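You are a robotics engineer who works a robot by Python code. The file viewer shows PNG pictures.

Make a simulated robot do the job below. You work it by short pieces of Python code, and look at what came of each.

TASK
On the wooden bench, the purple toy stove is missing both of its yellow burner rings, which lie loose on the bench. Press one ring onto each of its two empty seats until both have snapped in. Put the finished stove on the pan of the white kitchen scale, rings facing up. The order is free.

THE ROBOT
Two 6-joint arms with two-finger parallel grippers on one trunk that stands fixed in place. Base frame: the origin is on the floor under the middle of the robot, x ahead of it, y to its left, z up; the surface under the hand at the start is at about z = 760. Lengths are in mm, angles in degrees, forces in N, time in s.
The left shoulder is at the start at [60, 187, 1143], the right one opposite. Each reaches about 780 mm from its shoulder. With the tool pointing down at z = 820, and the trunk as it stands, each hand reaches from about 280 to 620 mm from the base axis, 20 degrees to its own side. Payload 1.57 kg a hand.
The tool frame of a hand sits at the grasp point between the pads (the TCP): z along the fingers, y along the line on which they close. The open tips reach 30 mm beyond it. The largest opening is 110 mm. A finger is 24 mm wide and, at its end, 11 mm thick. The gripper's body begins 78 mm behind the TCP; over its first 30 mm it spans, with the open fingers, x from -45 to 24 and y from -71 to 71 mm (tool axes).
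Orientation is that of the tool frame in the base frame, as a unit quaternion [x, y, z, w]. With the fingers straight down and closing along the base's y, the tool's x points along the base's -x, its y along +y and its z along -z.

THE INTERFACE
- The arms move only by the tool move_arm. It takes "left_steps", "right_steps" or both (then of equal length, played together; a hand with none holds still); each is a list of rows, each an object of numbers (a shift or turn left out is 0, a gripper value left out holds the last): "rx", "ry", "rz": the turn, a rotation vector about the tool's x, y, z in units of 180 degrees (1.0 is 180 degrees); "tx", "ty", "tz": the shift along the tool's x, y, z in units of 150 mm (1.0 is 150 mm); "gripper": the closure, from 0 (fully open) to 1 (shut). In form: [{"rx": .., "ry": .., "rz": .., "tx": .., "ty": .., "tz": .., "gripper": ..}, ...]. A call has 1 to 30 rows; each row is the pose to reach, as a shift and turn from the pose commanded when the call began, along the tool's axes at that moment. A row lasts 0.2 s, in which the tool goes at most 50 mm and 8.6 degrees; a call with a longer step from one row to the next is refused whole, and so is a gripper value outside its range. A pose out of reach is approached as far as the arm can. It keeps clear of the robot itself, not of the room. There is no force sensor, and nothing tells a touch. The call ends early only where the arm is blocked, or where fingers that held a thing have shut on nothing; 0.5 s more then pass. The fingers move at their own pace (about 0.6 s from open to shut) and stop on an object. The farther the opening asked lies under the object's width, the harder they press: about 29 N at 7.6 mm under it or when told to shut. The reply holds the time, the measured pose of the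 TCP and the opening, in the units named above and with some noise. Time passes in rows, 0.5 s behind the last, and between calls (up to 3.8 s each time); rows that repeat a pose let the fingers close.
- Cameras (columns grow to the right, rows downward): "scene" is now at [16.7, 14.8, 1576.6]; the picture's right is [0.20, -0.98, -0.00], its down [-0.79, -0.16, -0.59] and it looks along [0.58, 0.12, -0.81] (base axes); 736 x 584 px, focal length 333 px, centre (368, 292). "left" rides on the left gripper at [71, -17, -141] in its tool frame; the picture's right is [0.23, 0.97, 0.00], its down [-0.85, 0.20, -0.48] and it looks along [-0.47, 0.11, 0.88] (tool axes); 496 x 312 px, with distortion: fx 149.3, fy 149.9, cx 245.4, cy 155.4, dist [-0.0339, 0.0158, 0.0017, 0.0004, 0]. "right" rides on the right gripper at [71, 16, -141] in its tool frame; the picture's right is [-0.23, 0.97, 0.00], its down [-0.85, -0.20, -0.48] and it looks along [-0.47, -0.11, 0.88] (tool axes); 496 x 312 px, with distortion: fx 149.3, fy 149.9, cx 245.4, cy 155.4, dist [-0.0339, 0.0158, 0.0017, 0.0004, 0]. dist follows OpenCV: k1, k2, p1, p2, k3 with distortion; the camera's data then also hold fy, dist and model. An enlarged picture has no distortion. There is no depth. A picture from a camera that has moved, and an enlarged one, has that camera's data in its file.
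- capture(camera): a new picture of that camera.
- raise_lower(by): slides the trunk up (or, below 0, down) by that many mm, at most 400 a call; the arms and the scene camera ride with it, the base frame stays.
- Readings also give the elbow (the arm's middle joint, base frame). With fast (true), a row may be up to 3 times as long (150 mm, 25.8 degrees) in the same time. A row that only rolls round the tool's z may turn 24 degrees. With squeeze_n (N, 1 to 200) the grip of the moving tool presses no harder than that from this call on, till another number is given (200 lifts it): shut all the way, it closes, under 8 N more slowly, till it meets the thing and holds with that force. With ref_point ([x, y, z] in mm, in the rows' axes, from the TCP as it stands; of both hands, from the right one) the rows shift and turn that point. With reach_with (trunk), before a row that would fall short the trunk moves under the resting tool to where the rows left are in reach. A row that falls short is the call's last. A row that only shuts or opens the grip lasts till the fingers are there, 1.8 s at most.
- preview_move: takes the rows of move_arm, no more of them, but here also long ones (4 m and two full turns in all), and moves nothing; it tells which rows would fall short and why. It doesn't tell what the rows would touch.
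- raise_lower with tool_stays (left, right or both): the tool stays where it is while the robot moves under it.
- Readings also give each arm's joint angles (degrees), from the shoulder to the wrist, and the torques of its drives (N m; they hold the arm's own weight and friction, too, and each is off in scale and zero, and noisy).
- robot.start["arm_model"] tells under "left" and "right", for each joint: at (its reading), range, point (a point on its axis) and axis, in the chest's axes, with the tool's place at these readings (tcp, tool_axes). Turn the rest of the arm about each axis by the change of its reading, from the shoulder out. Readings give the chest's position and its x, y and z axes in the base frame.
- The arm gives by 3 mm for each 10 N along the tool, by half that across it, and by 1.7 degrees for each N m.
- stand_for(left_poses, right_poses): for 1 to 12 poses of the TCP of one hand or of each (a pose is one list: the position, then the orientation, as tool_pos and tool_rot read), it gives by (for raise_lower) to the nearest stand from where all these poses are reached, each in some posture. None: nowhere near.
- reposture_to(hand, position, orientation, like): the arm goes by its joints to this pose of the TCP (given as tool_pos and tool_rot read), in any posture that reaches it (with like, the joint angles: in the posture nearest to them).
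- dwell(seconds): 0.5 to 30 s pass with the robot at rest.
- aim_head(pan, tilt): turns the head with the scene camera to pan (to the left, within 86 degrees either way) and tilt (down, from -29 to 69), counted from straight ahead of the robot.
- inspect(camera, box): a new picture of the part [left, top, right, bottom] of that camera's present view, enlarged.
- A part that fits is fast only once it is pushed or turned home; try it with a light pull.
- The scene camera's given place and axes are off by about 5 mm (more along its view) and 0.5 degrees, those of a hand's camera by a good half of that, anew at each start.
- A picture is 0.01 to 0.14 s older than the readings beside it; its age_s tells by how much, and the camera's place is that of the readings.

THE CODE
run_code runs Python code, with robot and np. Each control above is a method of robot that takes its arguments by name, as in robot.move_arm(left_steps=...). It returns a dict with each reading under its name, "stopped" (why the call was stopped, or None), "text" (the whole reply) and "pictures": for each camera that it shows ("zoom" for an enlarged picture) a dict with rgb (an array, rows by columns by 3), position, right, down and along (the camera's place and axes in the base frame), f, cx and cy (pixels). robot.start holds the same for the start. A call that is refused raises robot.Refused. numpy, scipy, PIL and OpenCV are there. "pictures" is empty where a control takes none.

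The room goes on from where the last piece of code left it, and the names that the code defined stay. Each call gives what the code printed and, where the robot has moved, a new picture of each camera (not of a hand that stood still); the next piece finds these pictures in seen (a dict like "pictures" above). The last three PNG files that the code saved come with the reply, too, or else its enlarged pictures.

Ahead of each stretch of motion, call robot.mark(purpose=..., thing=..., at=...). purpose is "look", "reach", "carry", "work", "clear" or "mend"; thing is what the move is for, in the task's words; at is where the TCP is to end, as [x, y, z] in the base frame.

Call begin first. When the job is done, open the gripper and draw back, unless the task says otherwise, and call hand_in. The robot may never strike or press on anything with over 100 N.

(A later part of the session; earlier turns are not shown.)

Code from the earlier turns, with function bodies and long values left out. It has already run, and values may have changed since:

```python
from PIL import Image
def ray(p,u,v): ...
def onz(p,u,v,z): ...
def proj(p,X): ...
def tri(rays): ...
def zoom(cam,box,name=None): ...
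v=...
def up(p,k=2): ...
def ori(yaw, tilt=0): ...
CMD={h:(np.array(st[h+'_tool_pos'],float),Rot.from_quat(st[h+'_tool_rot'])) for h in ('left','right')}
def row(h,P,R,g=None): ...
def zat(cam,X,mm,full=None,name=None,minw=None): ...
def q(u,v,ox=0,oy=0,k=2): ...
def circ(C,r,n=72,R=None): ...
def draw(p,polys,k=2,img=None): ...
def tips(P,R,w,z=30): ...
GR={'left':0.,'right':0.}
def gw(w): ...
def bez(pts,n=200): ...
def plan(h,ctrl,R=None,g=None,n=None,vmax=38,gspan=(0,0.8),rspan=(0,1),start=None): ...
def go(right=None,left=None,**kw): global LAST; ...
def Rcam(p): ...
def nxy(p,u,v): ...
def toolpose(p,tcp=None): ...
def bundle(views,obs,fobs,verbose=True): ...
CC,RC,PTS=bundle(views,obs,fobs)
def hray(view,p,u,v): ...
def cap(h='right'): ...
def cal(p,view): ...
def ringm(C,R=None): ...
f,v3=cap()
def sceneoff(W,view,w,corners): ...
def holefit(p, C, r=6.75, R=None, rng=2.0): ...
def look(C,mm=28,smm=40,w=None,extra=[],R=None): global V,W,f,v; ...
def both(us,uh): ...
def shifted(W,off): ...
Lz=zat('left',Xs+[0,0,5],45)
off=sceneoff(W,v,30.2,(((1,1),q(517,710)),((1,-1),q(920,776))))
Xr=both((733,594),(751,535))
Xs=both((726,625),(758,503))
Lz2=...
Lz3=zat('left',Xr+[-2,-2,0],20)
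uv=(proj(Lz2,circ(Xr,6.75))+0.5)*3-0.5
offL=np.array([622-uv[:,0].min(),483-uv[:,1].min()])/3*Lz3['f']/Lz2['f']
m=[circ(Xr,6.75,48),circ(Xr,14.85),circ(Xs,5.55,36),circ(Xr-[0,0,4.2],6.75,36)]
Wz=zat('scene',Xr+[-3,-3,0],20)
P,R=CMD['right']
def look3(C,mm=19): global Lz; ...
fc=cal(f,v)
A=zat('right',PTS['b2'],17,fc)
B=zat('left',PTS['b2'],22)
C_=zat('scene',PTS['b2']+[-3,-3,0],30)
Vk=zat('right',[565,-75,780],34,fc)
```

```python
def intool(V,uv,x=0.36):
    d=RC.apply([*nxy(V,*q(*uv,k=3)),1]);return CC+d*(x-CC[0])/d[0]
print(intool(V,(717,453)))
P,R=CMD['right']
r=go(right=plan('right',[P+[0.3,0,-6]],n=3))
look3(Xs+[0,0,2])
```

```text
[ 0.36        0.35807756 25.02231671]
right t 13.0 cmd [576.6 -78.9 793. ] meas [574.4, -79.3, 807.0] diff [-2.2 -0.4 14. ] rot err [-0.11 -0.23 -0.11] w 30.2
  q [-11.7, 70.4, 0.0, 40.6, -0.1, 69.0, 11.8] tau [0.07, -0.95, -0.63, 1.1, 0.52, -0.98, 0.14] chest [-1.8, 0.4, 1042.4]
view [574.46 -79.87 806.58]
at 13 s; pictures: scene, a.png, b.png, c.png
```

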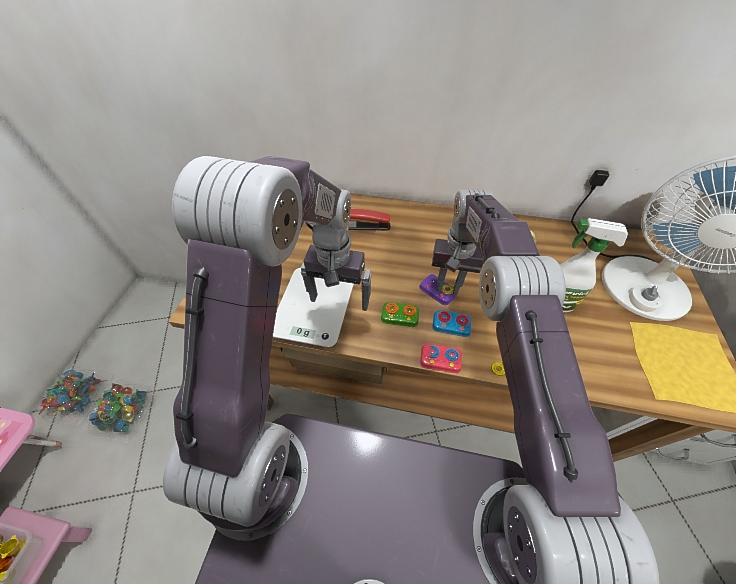

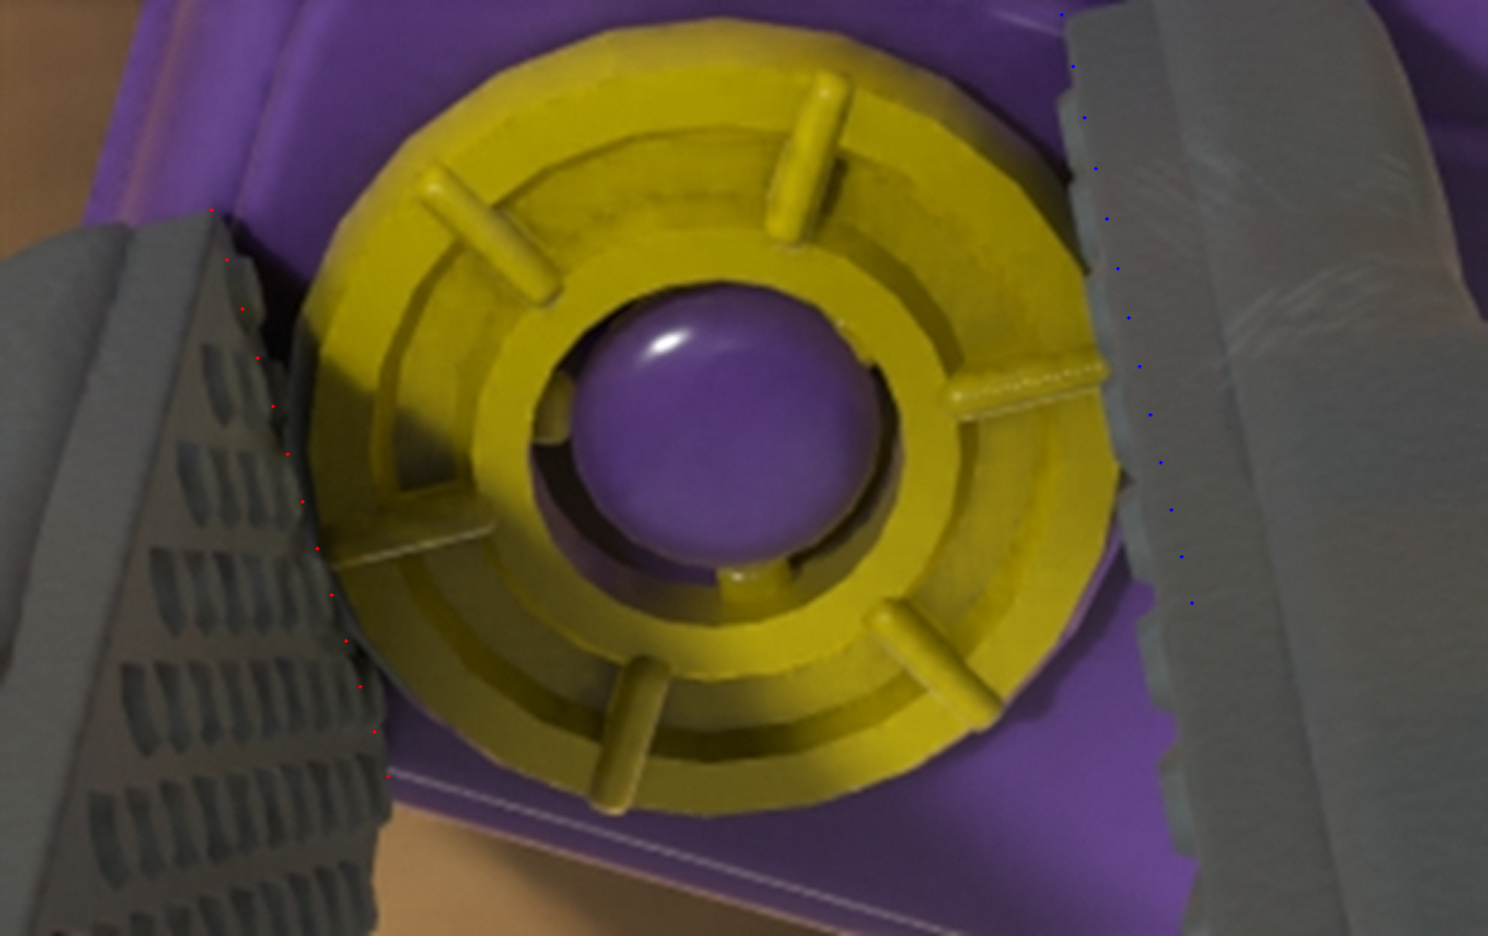

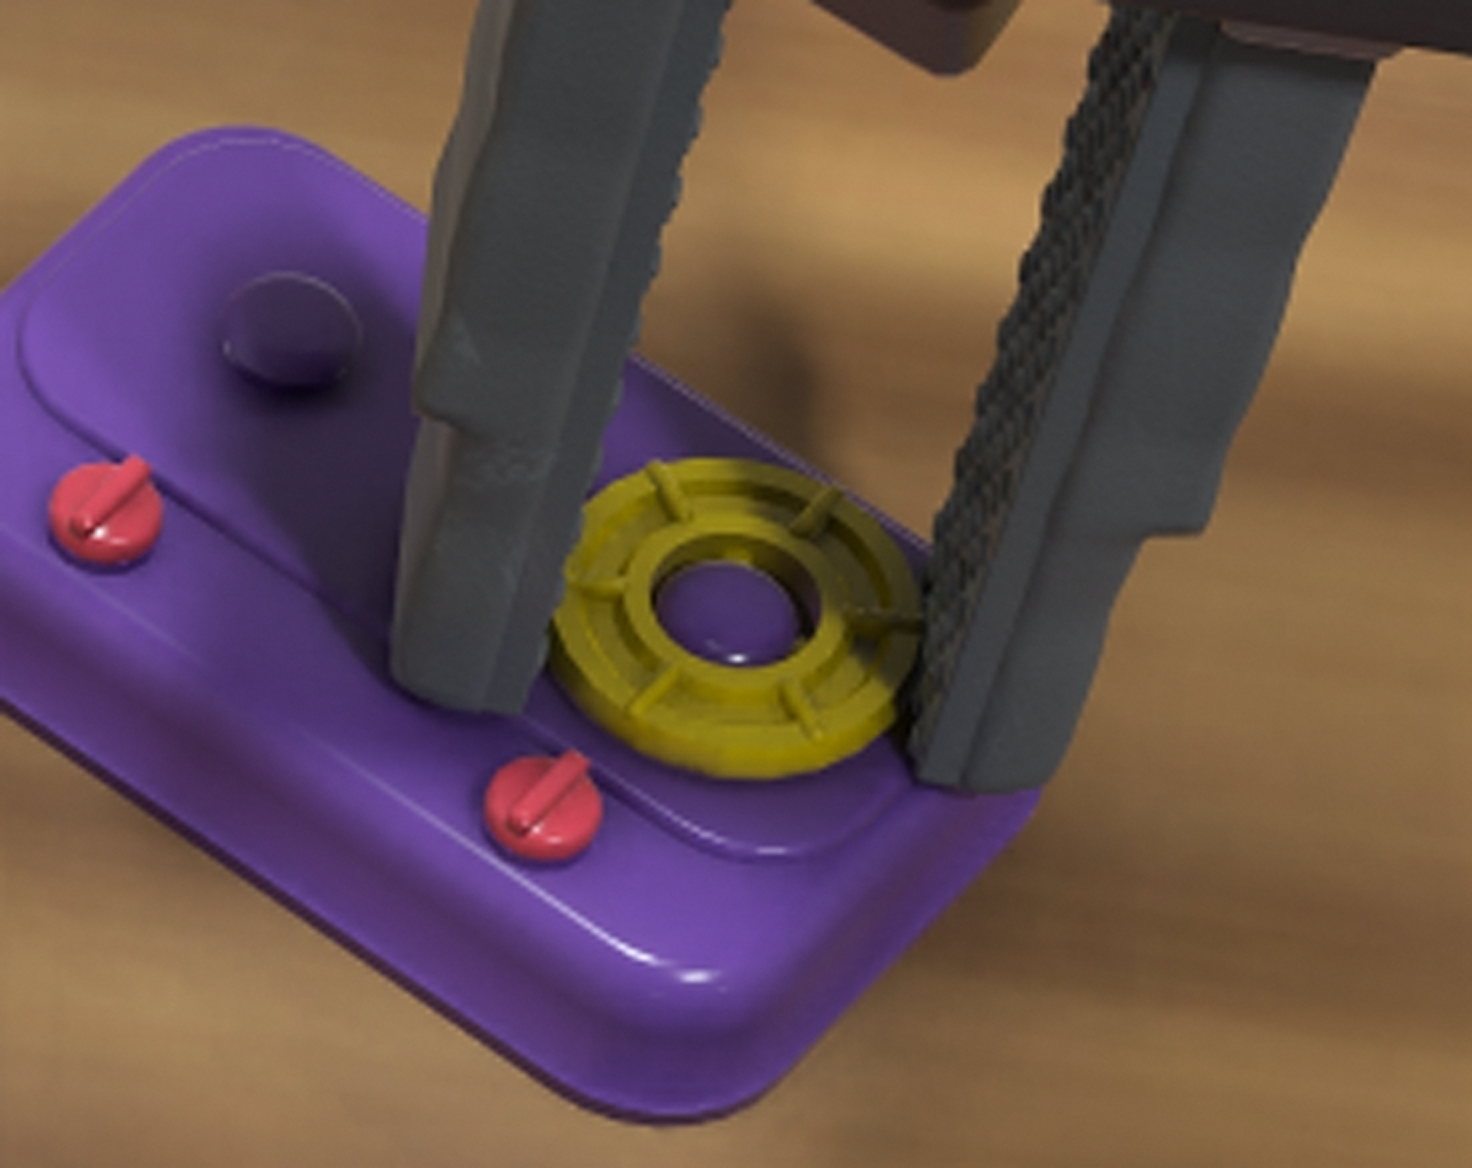

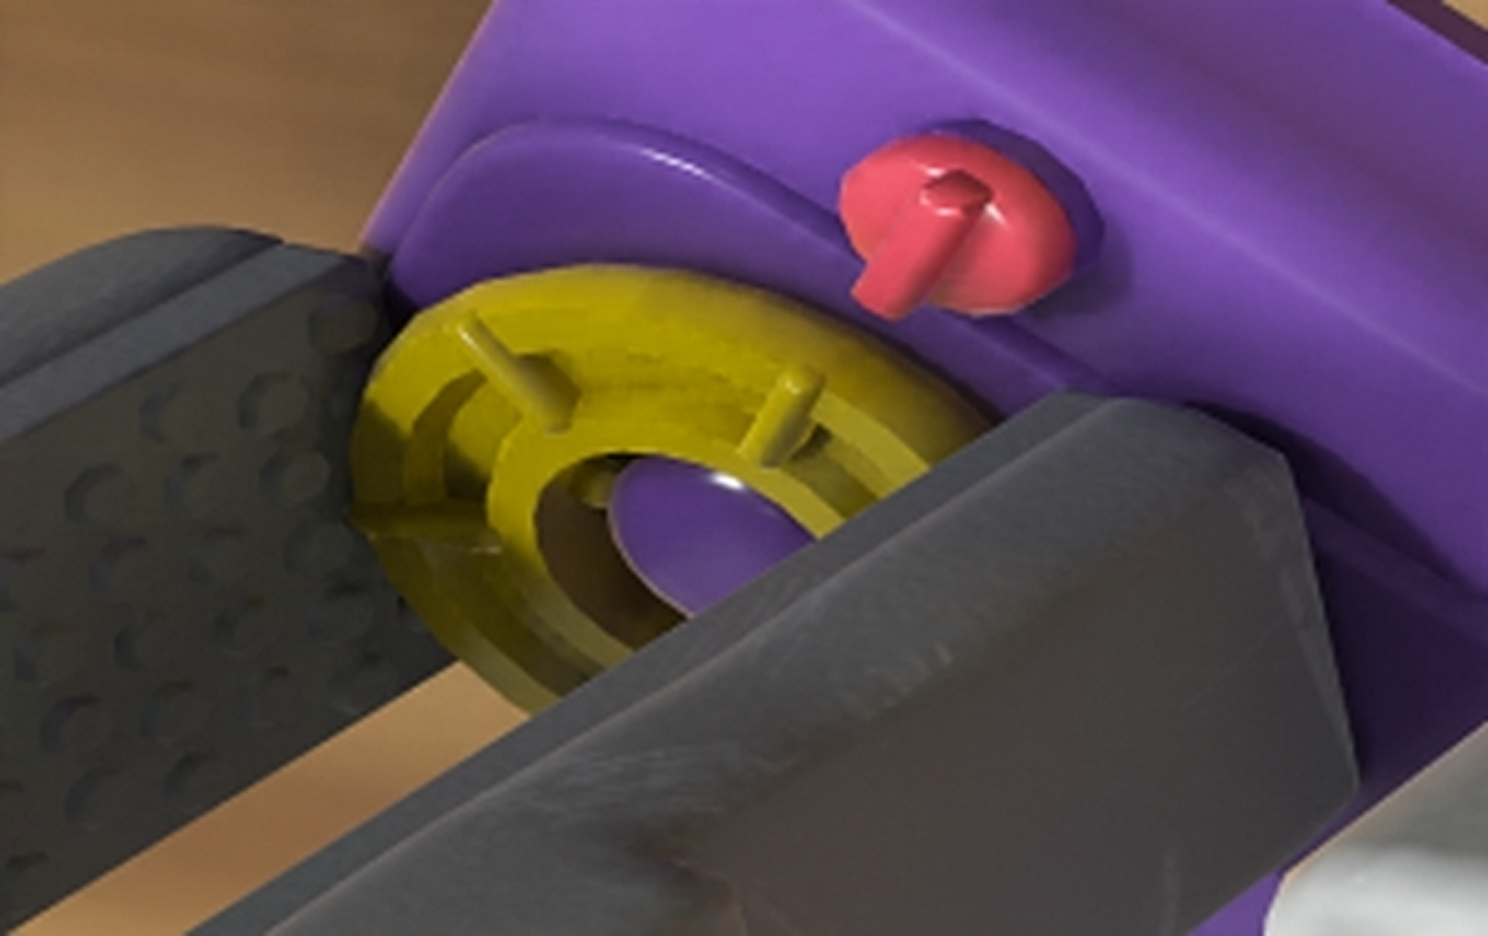

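```python
robot.mark(purpose='work',thing='press the first ring home with the fingertips',at=[575,-79,810])
P,R=CMD['right'];g=GR['right']
B0=np.array([576.0,-78.9,0])
pl=[(B0+[0.3,0,800],R,g),(B0+[0,0,806.5],R,g),(B0+[0,0,806.5],R,gw(37)),(B0+[0,0,812],R,gw(37)),(B0+[0,0,818],R,gw(37)),(B0+[0,0,820],R,gw(37)),(B0+[0,0,819],R,gw(25)),(B0+[0,0,817],R,gw(14))]
r=go(right=pl)
look3(Xs+[0,0,3],21)
```

```text
right t 15.5 cmd [576.  -78.9 817. ] meas [575.0, -78.5, 818.6] diff [-1.   0.4  1.6] rot err [-0.11  0.11 -0.11] w 14.0
  q [-12.1, 67.8, 0.0, 42.8, -0.1, 69.5, 12.2] tau [1.36, -14.89, -0.22, -4.56, 0.12, 0.25, 0.12] chest [2.4, -0.6, 1043.3]
view [574.91 -77.94 818.59]
at 15 s; pictures: scene, right, a.png, b.png, c.png
```

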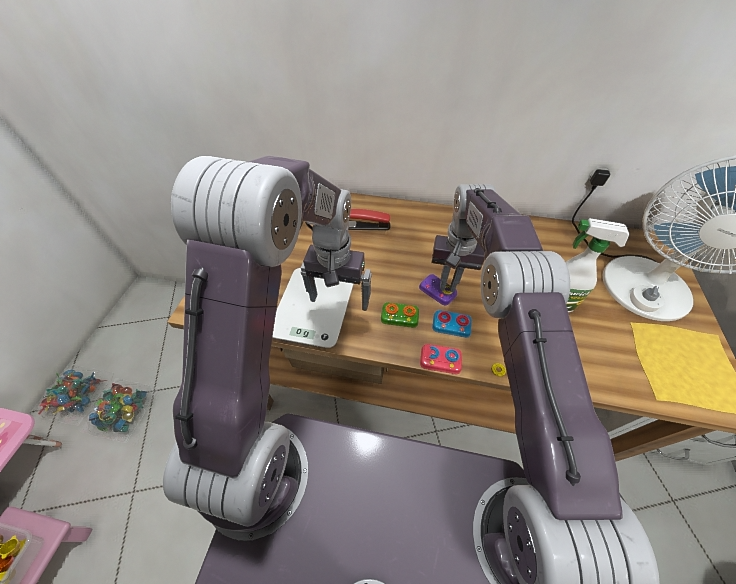

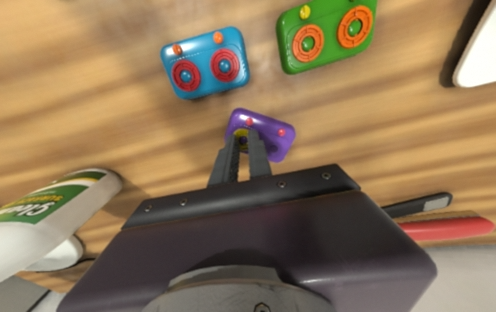

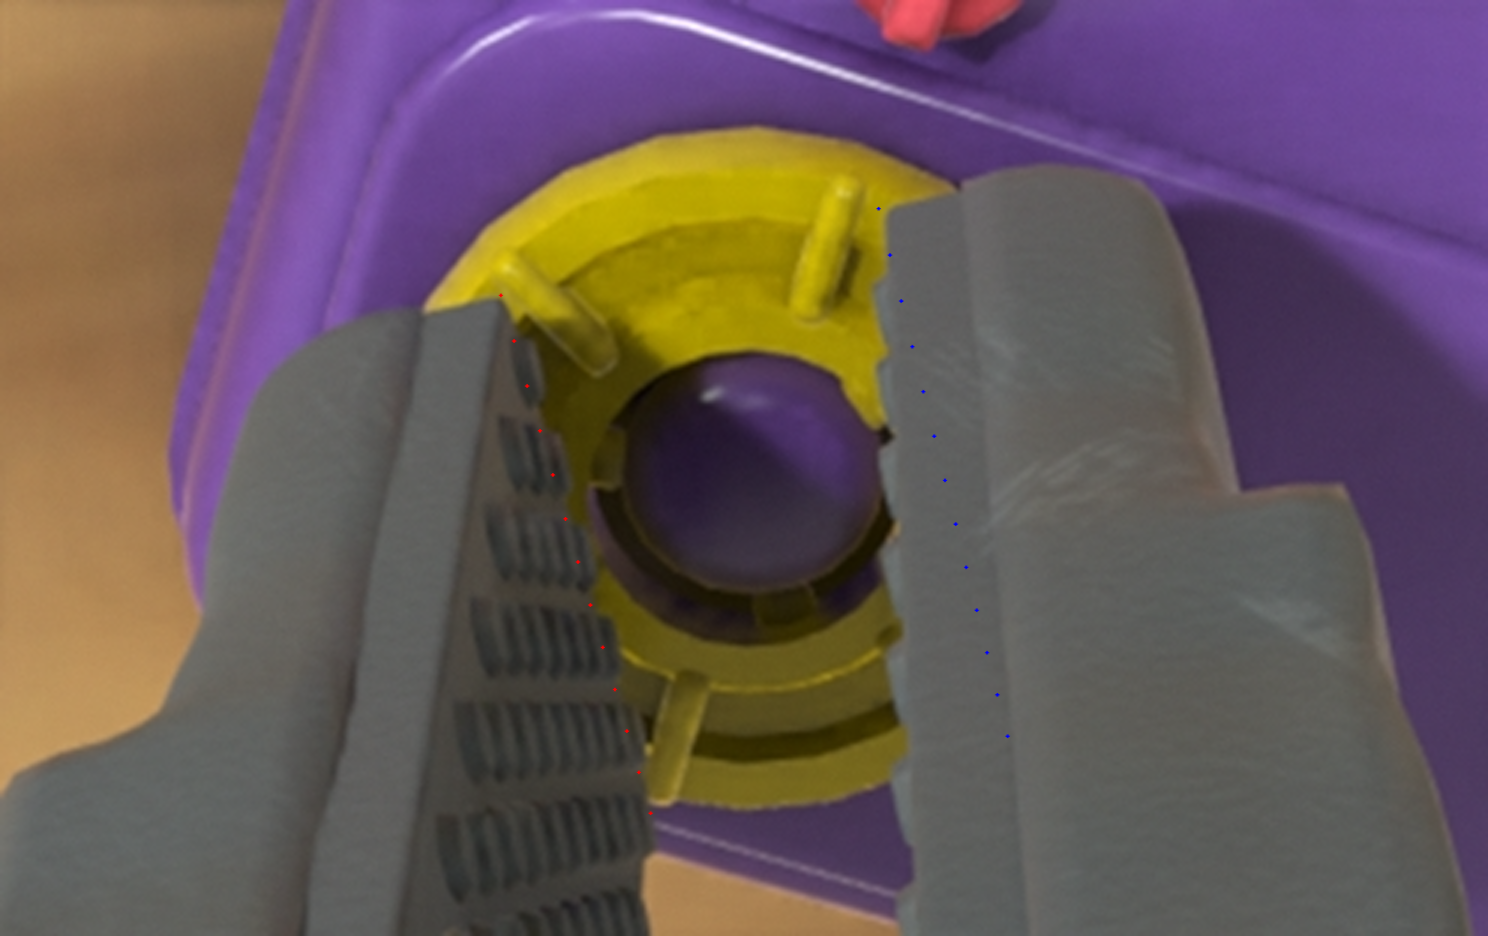

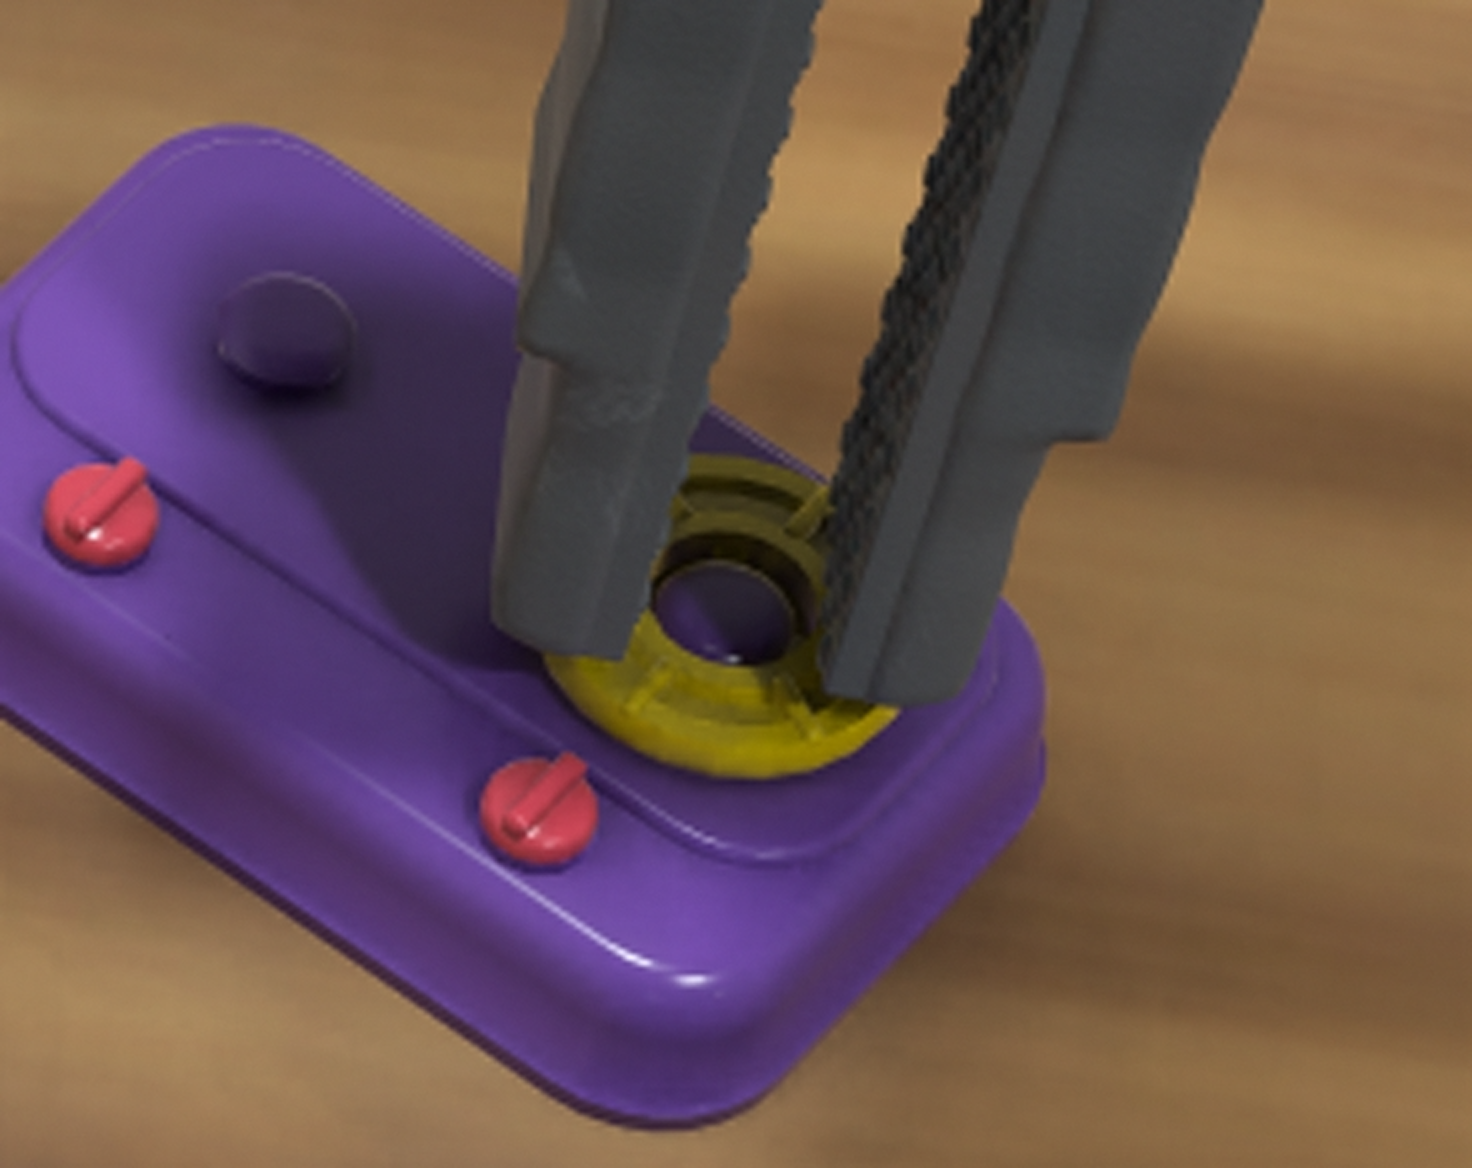

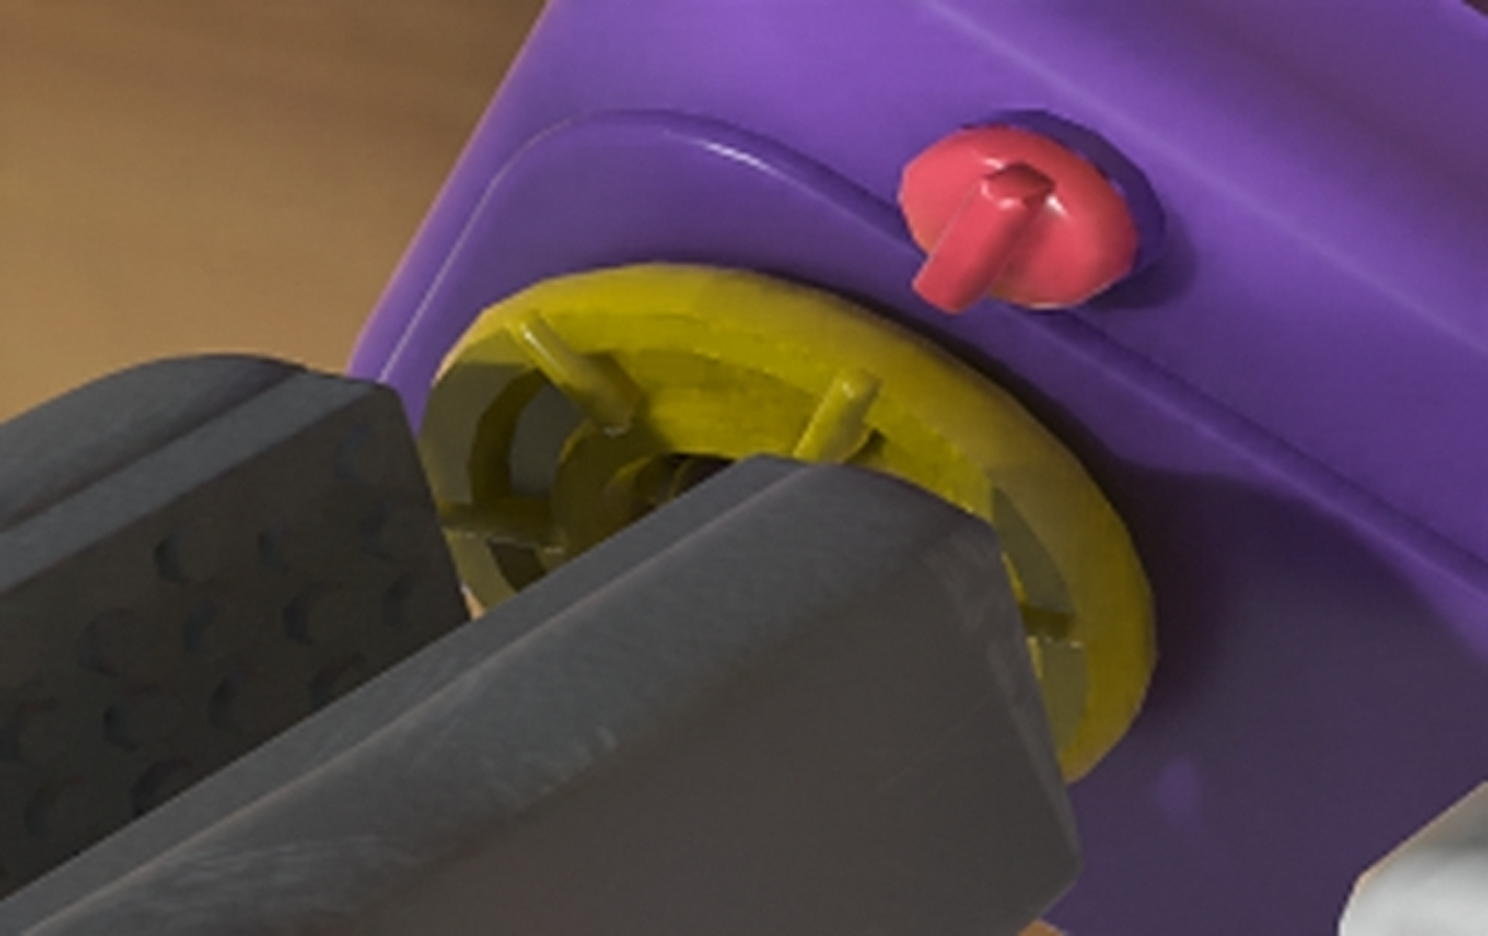

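```python
Wpre,Lpre,Vpre=W,Lz,V
r=go(right=plan('right',[[576.2,-79.5,810],[576.6,-79.5,798]],n=6))
look3(Xs+[0,0,3],21)
```

```text
right t 16.7 cmd [576.6 -79.5 798. ] meas [575.6, -79.4, 810.5] diff [-1.   0.1 12.5] rot err [-0.11 -0.34 -0.11] w 14.0
  q [-11.8, 69.6, 0.0, 41.2, 0.0, 69.0, 11.9] tau [1.64, -1.8, -0.65, 0.94, -0.03, -0.37, 0.22] chest [-1.1, 0.8, 1043.5]
view [575.5  -79.11 810.44]
at 17 s; pictures: scene, right, a.png, b.png, c.png
```

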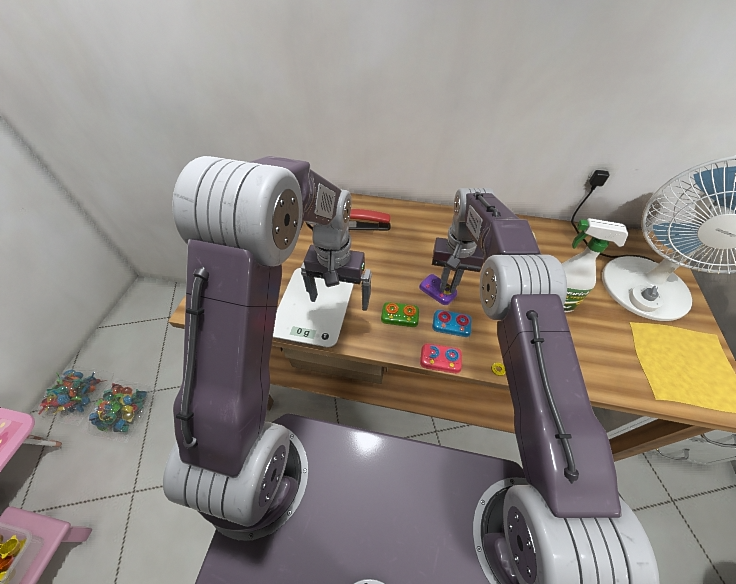

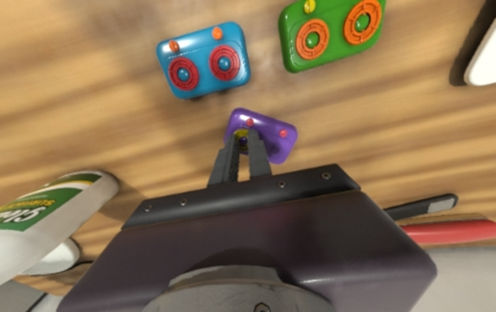

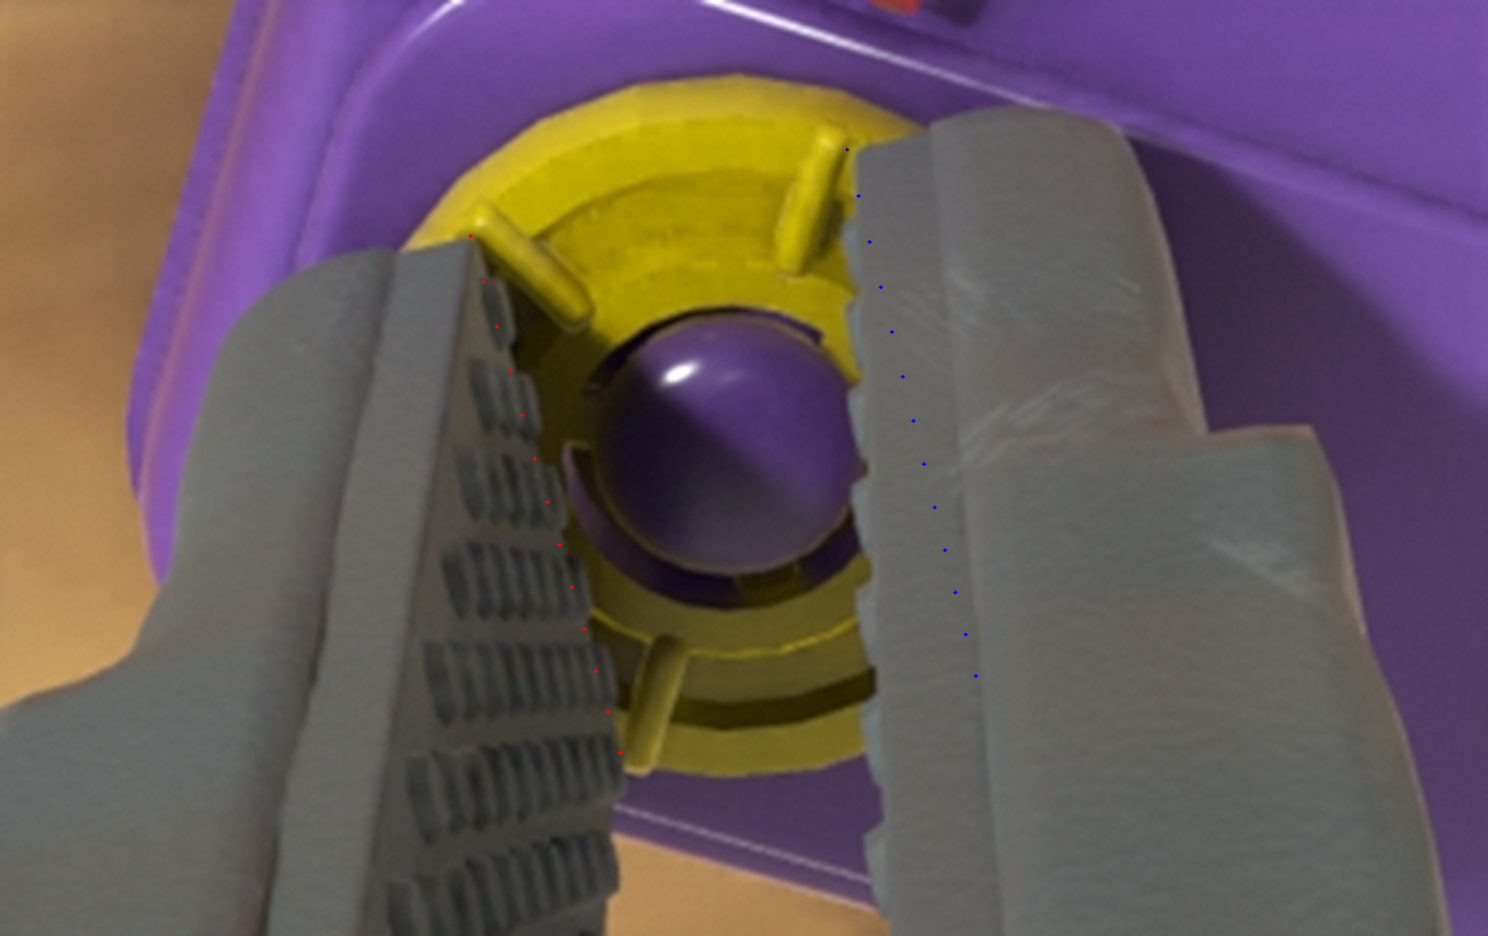

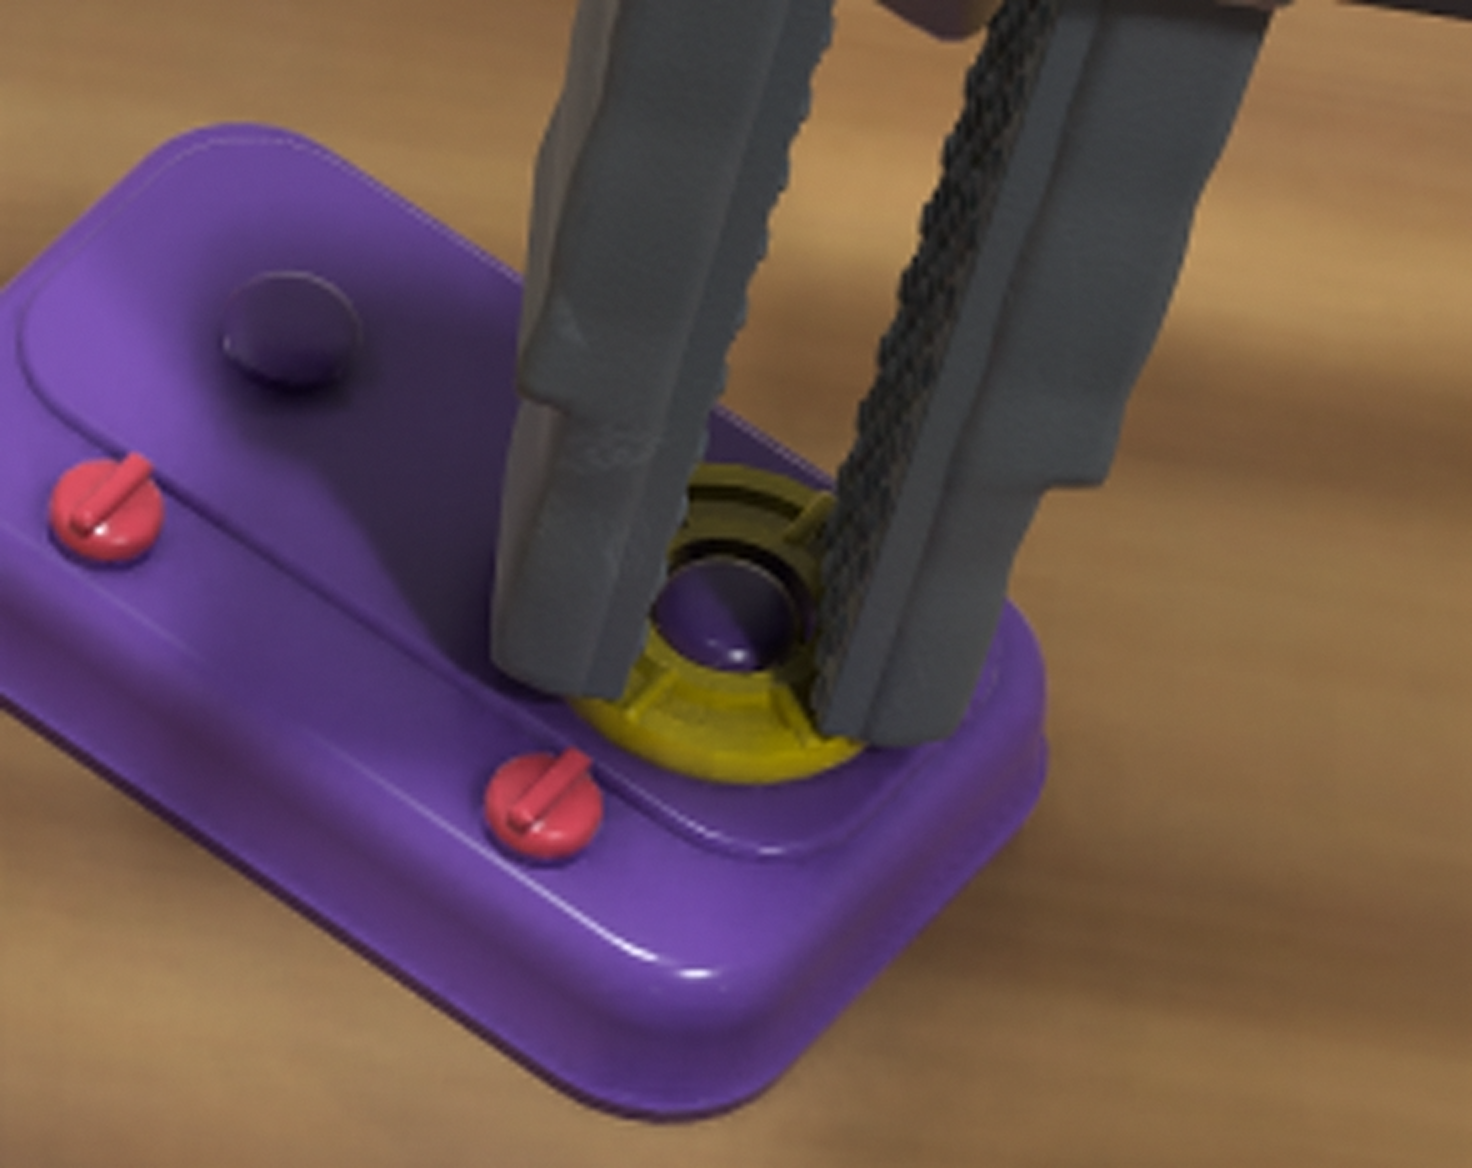

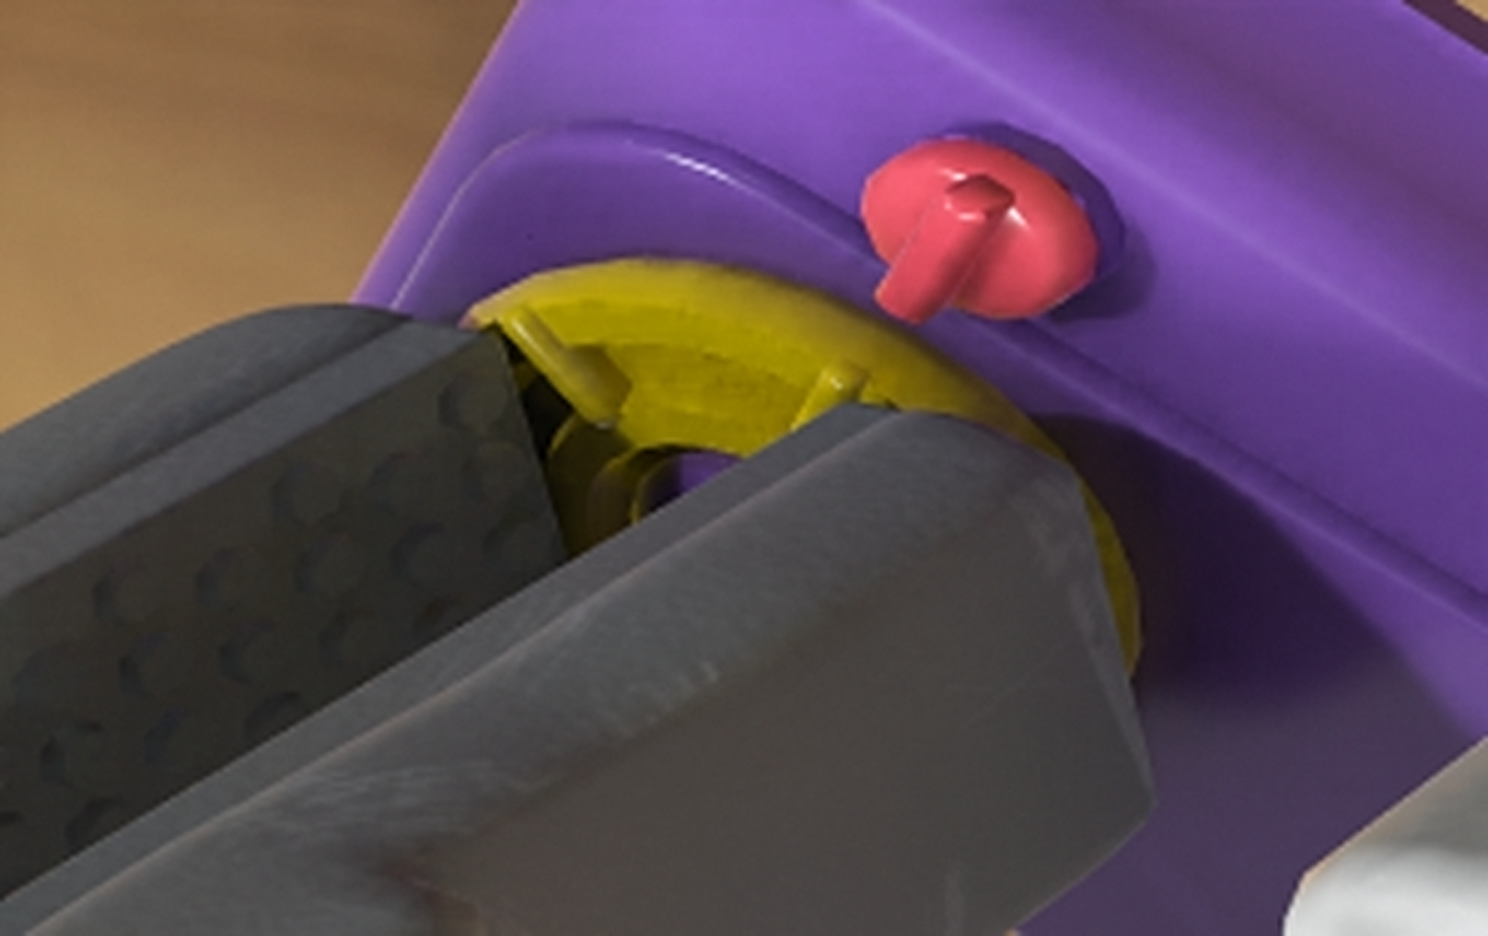

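```python
robot.mark(purpose='work',thing='check the first ring with a light pull',at=[575,-79,811])
P,R=CMD['right'];g=GR['right']
B0=np.array([576.0,-79.5,0])
pl=[(B0+[0.3,0,805],R,g),(B0+[0,0,813],R,g),(B0+[0,0,816],R,gw(20)),(B0+[0,0,816],R,gw(38)),(B0+[0,0,812],R,gw(38)),(B0+[0,0,808],R,gw(38)),(B0+[0,0,806.5],R,gw(38))]
r=go(right=pl)
look3(Xs+[0,0,2],22)
```

```text
right t 18.4 cmd [576.  -79.5 806.5] meas [575.4, -80.1, 808.3] diff [-0.6 -0.6  1.8] rot err [-0.11  0.34  0.  ] w 38.3
  q [-11.8, 69.4, 0.0, 41.9, 0.0, 68.9, 11.8] tau [0.71, -15.15, -0.7, -4.38, 0.14, 0.19, 0.16] chest [1.7, 0.1, 1042.4]
view [575.14 -80.09 807.81]
at 18 s; pictures: scene, right, a.png, b.png, c.png
```

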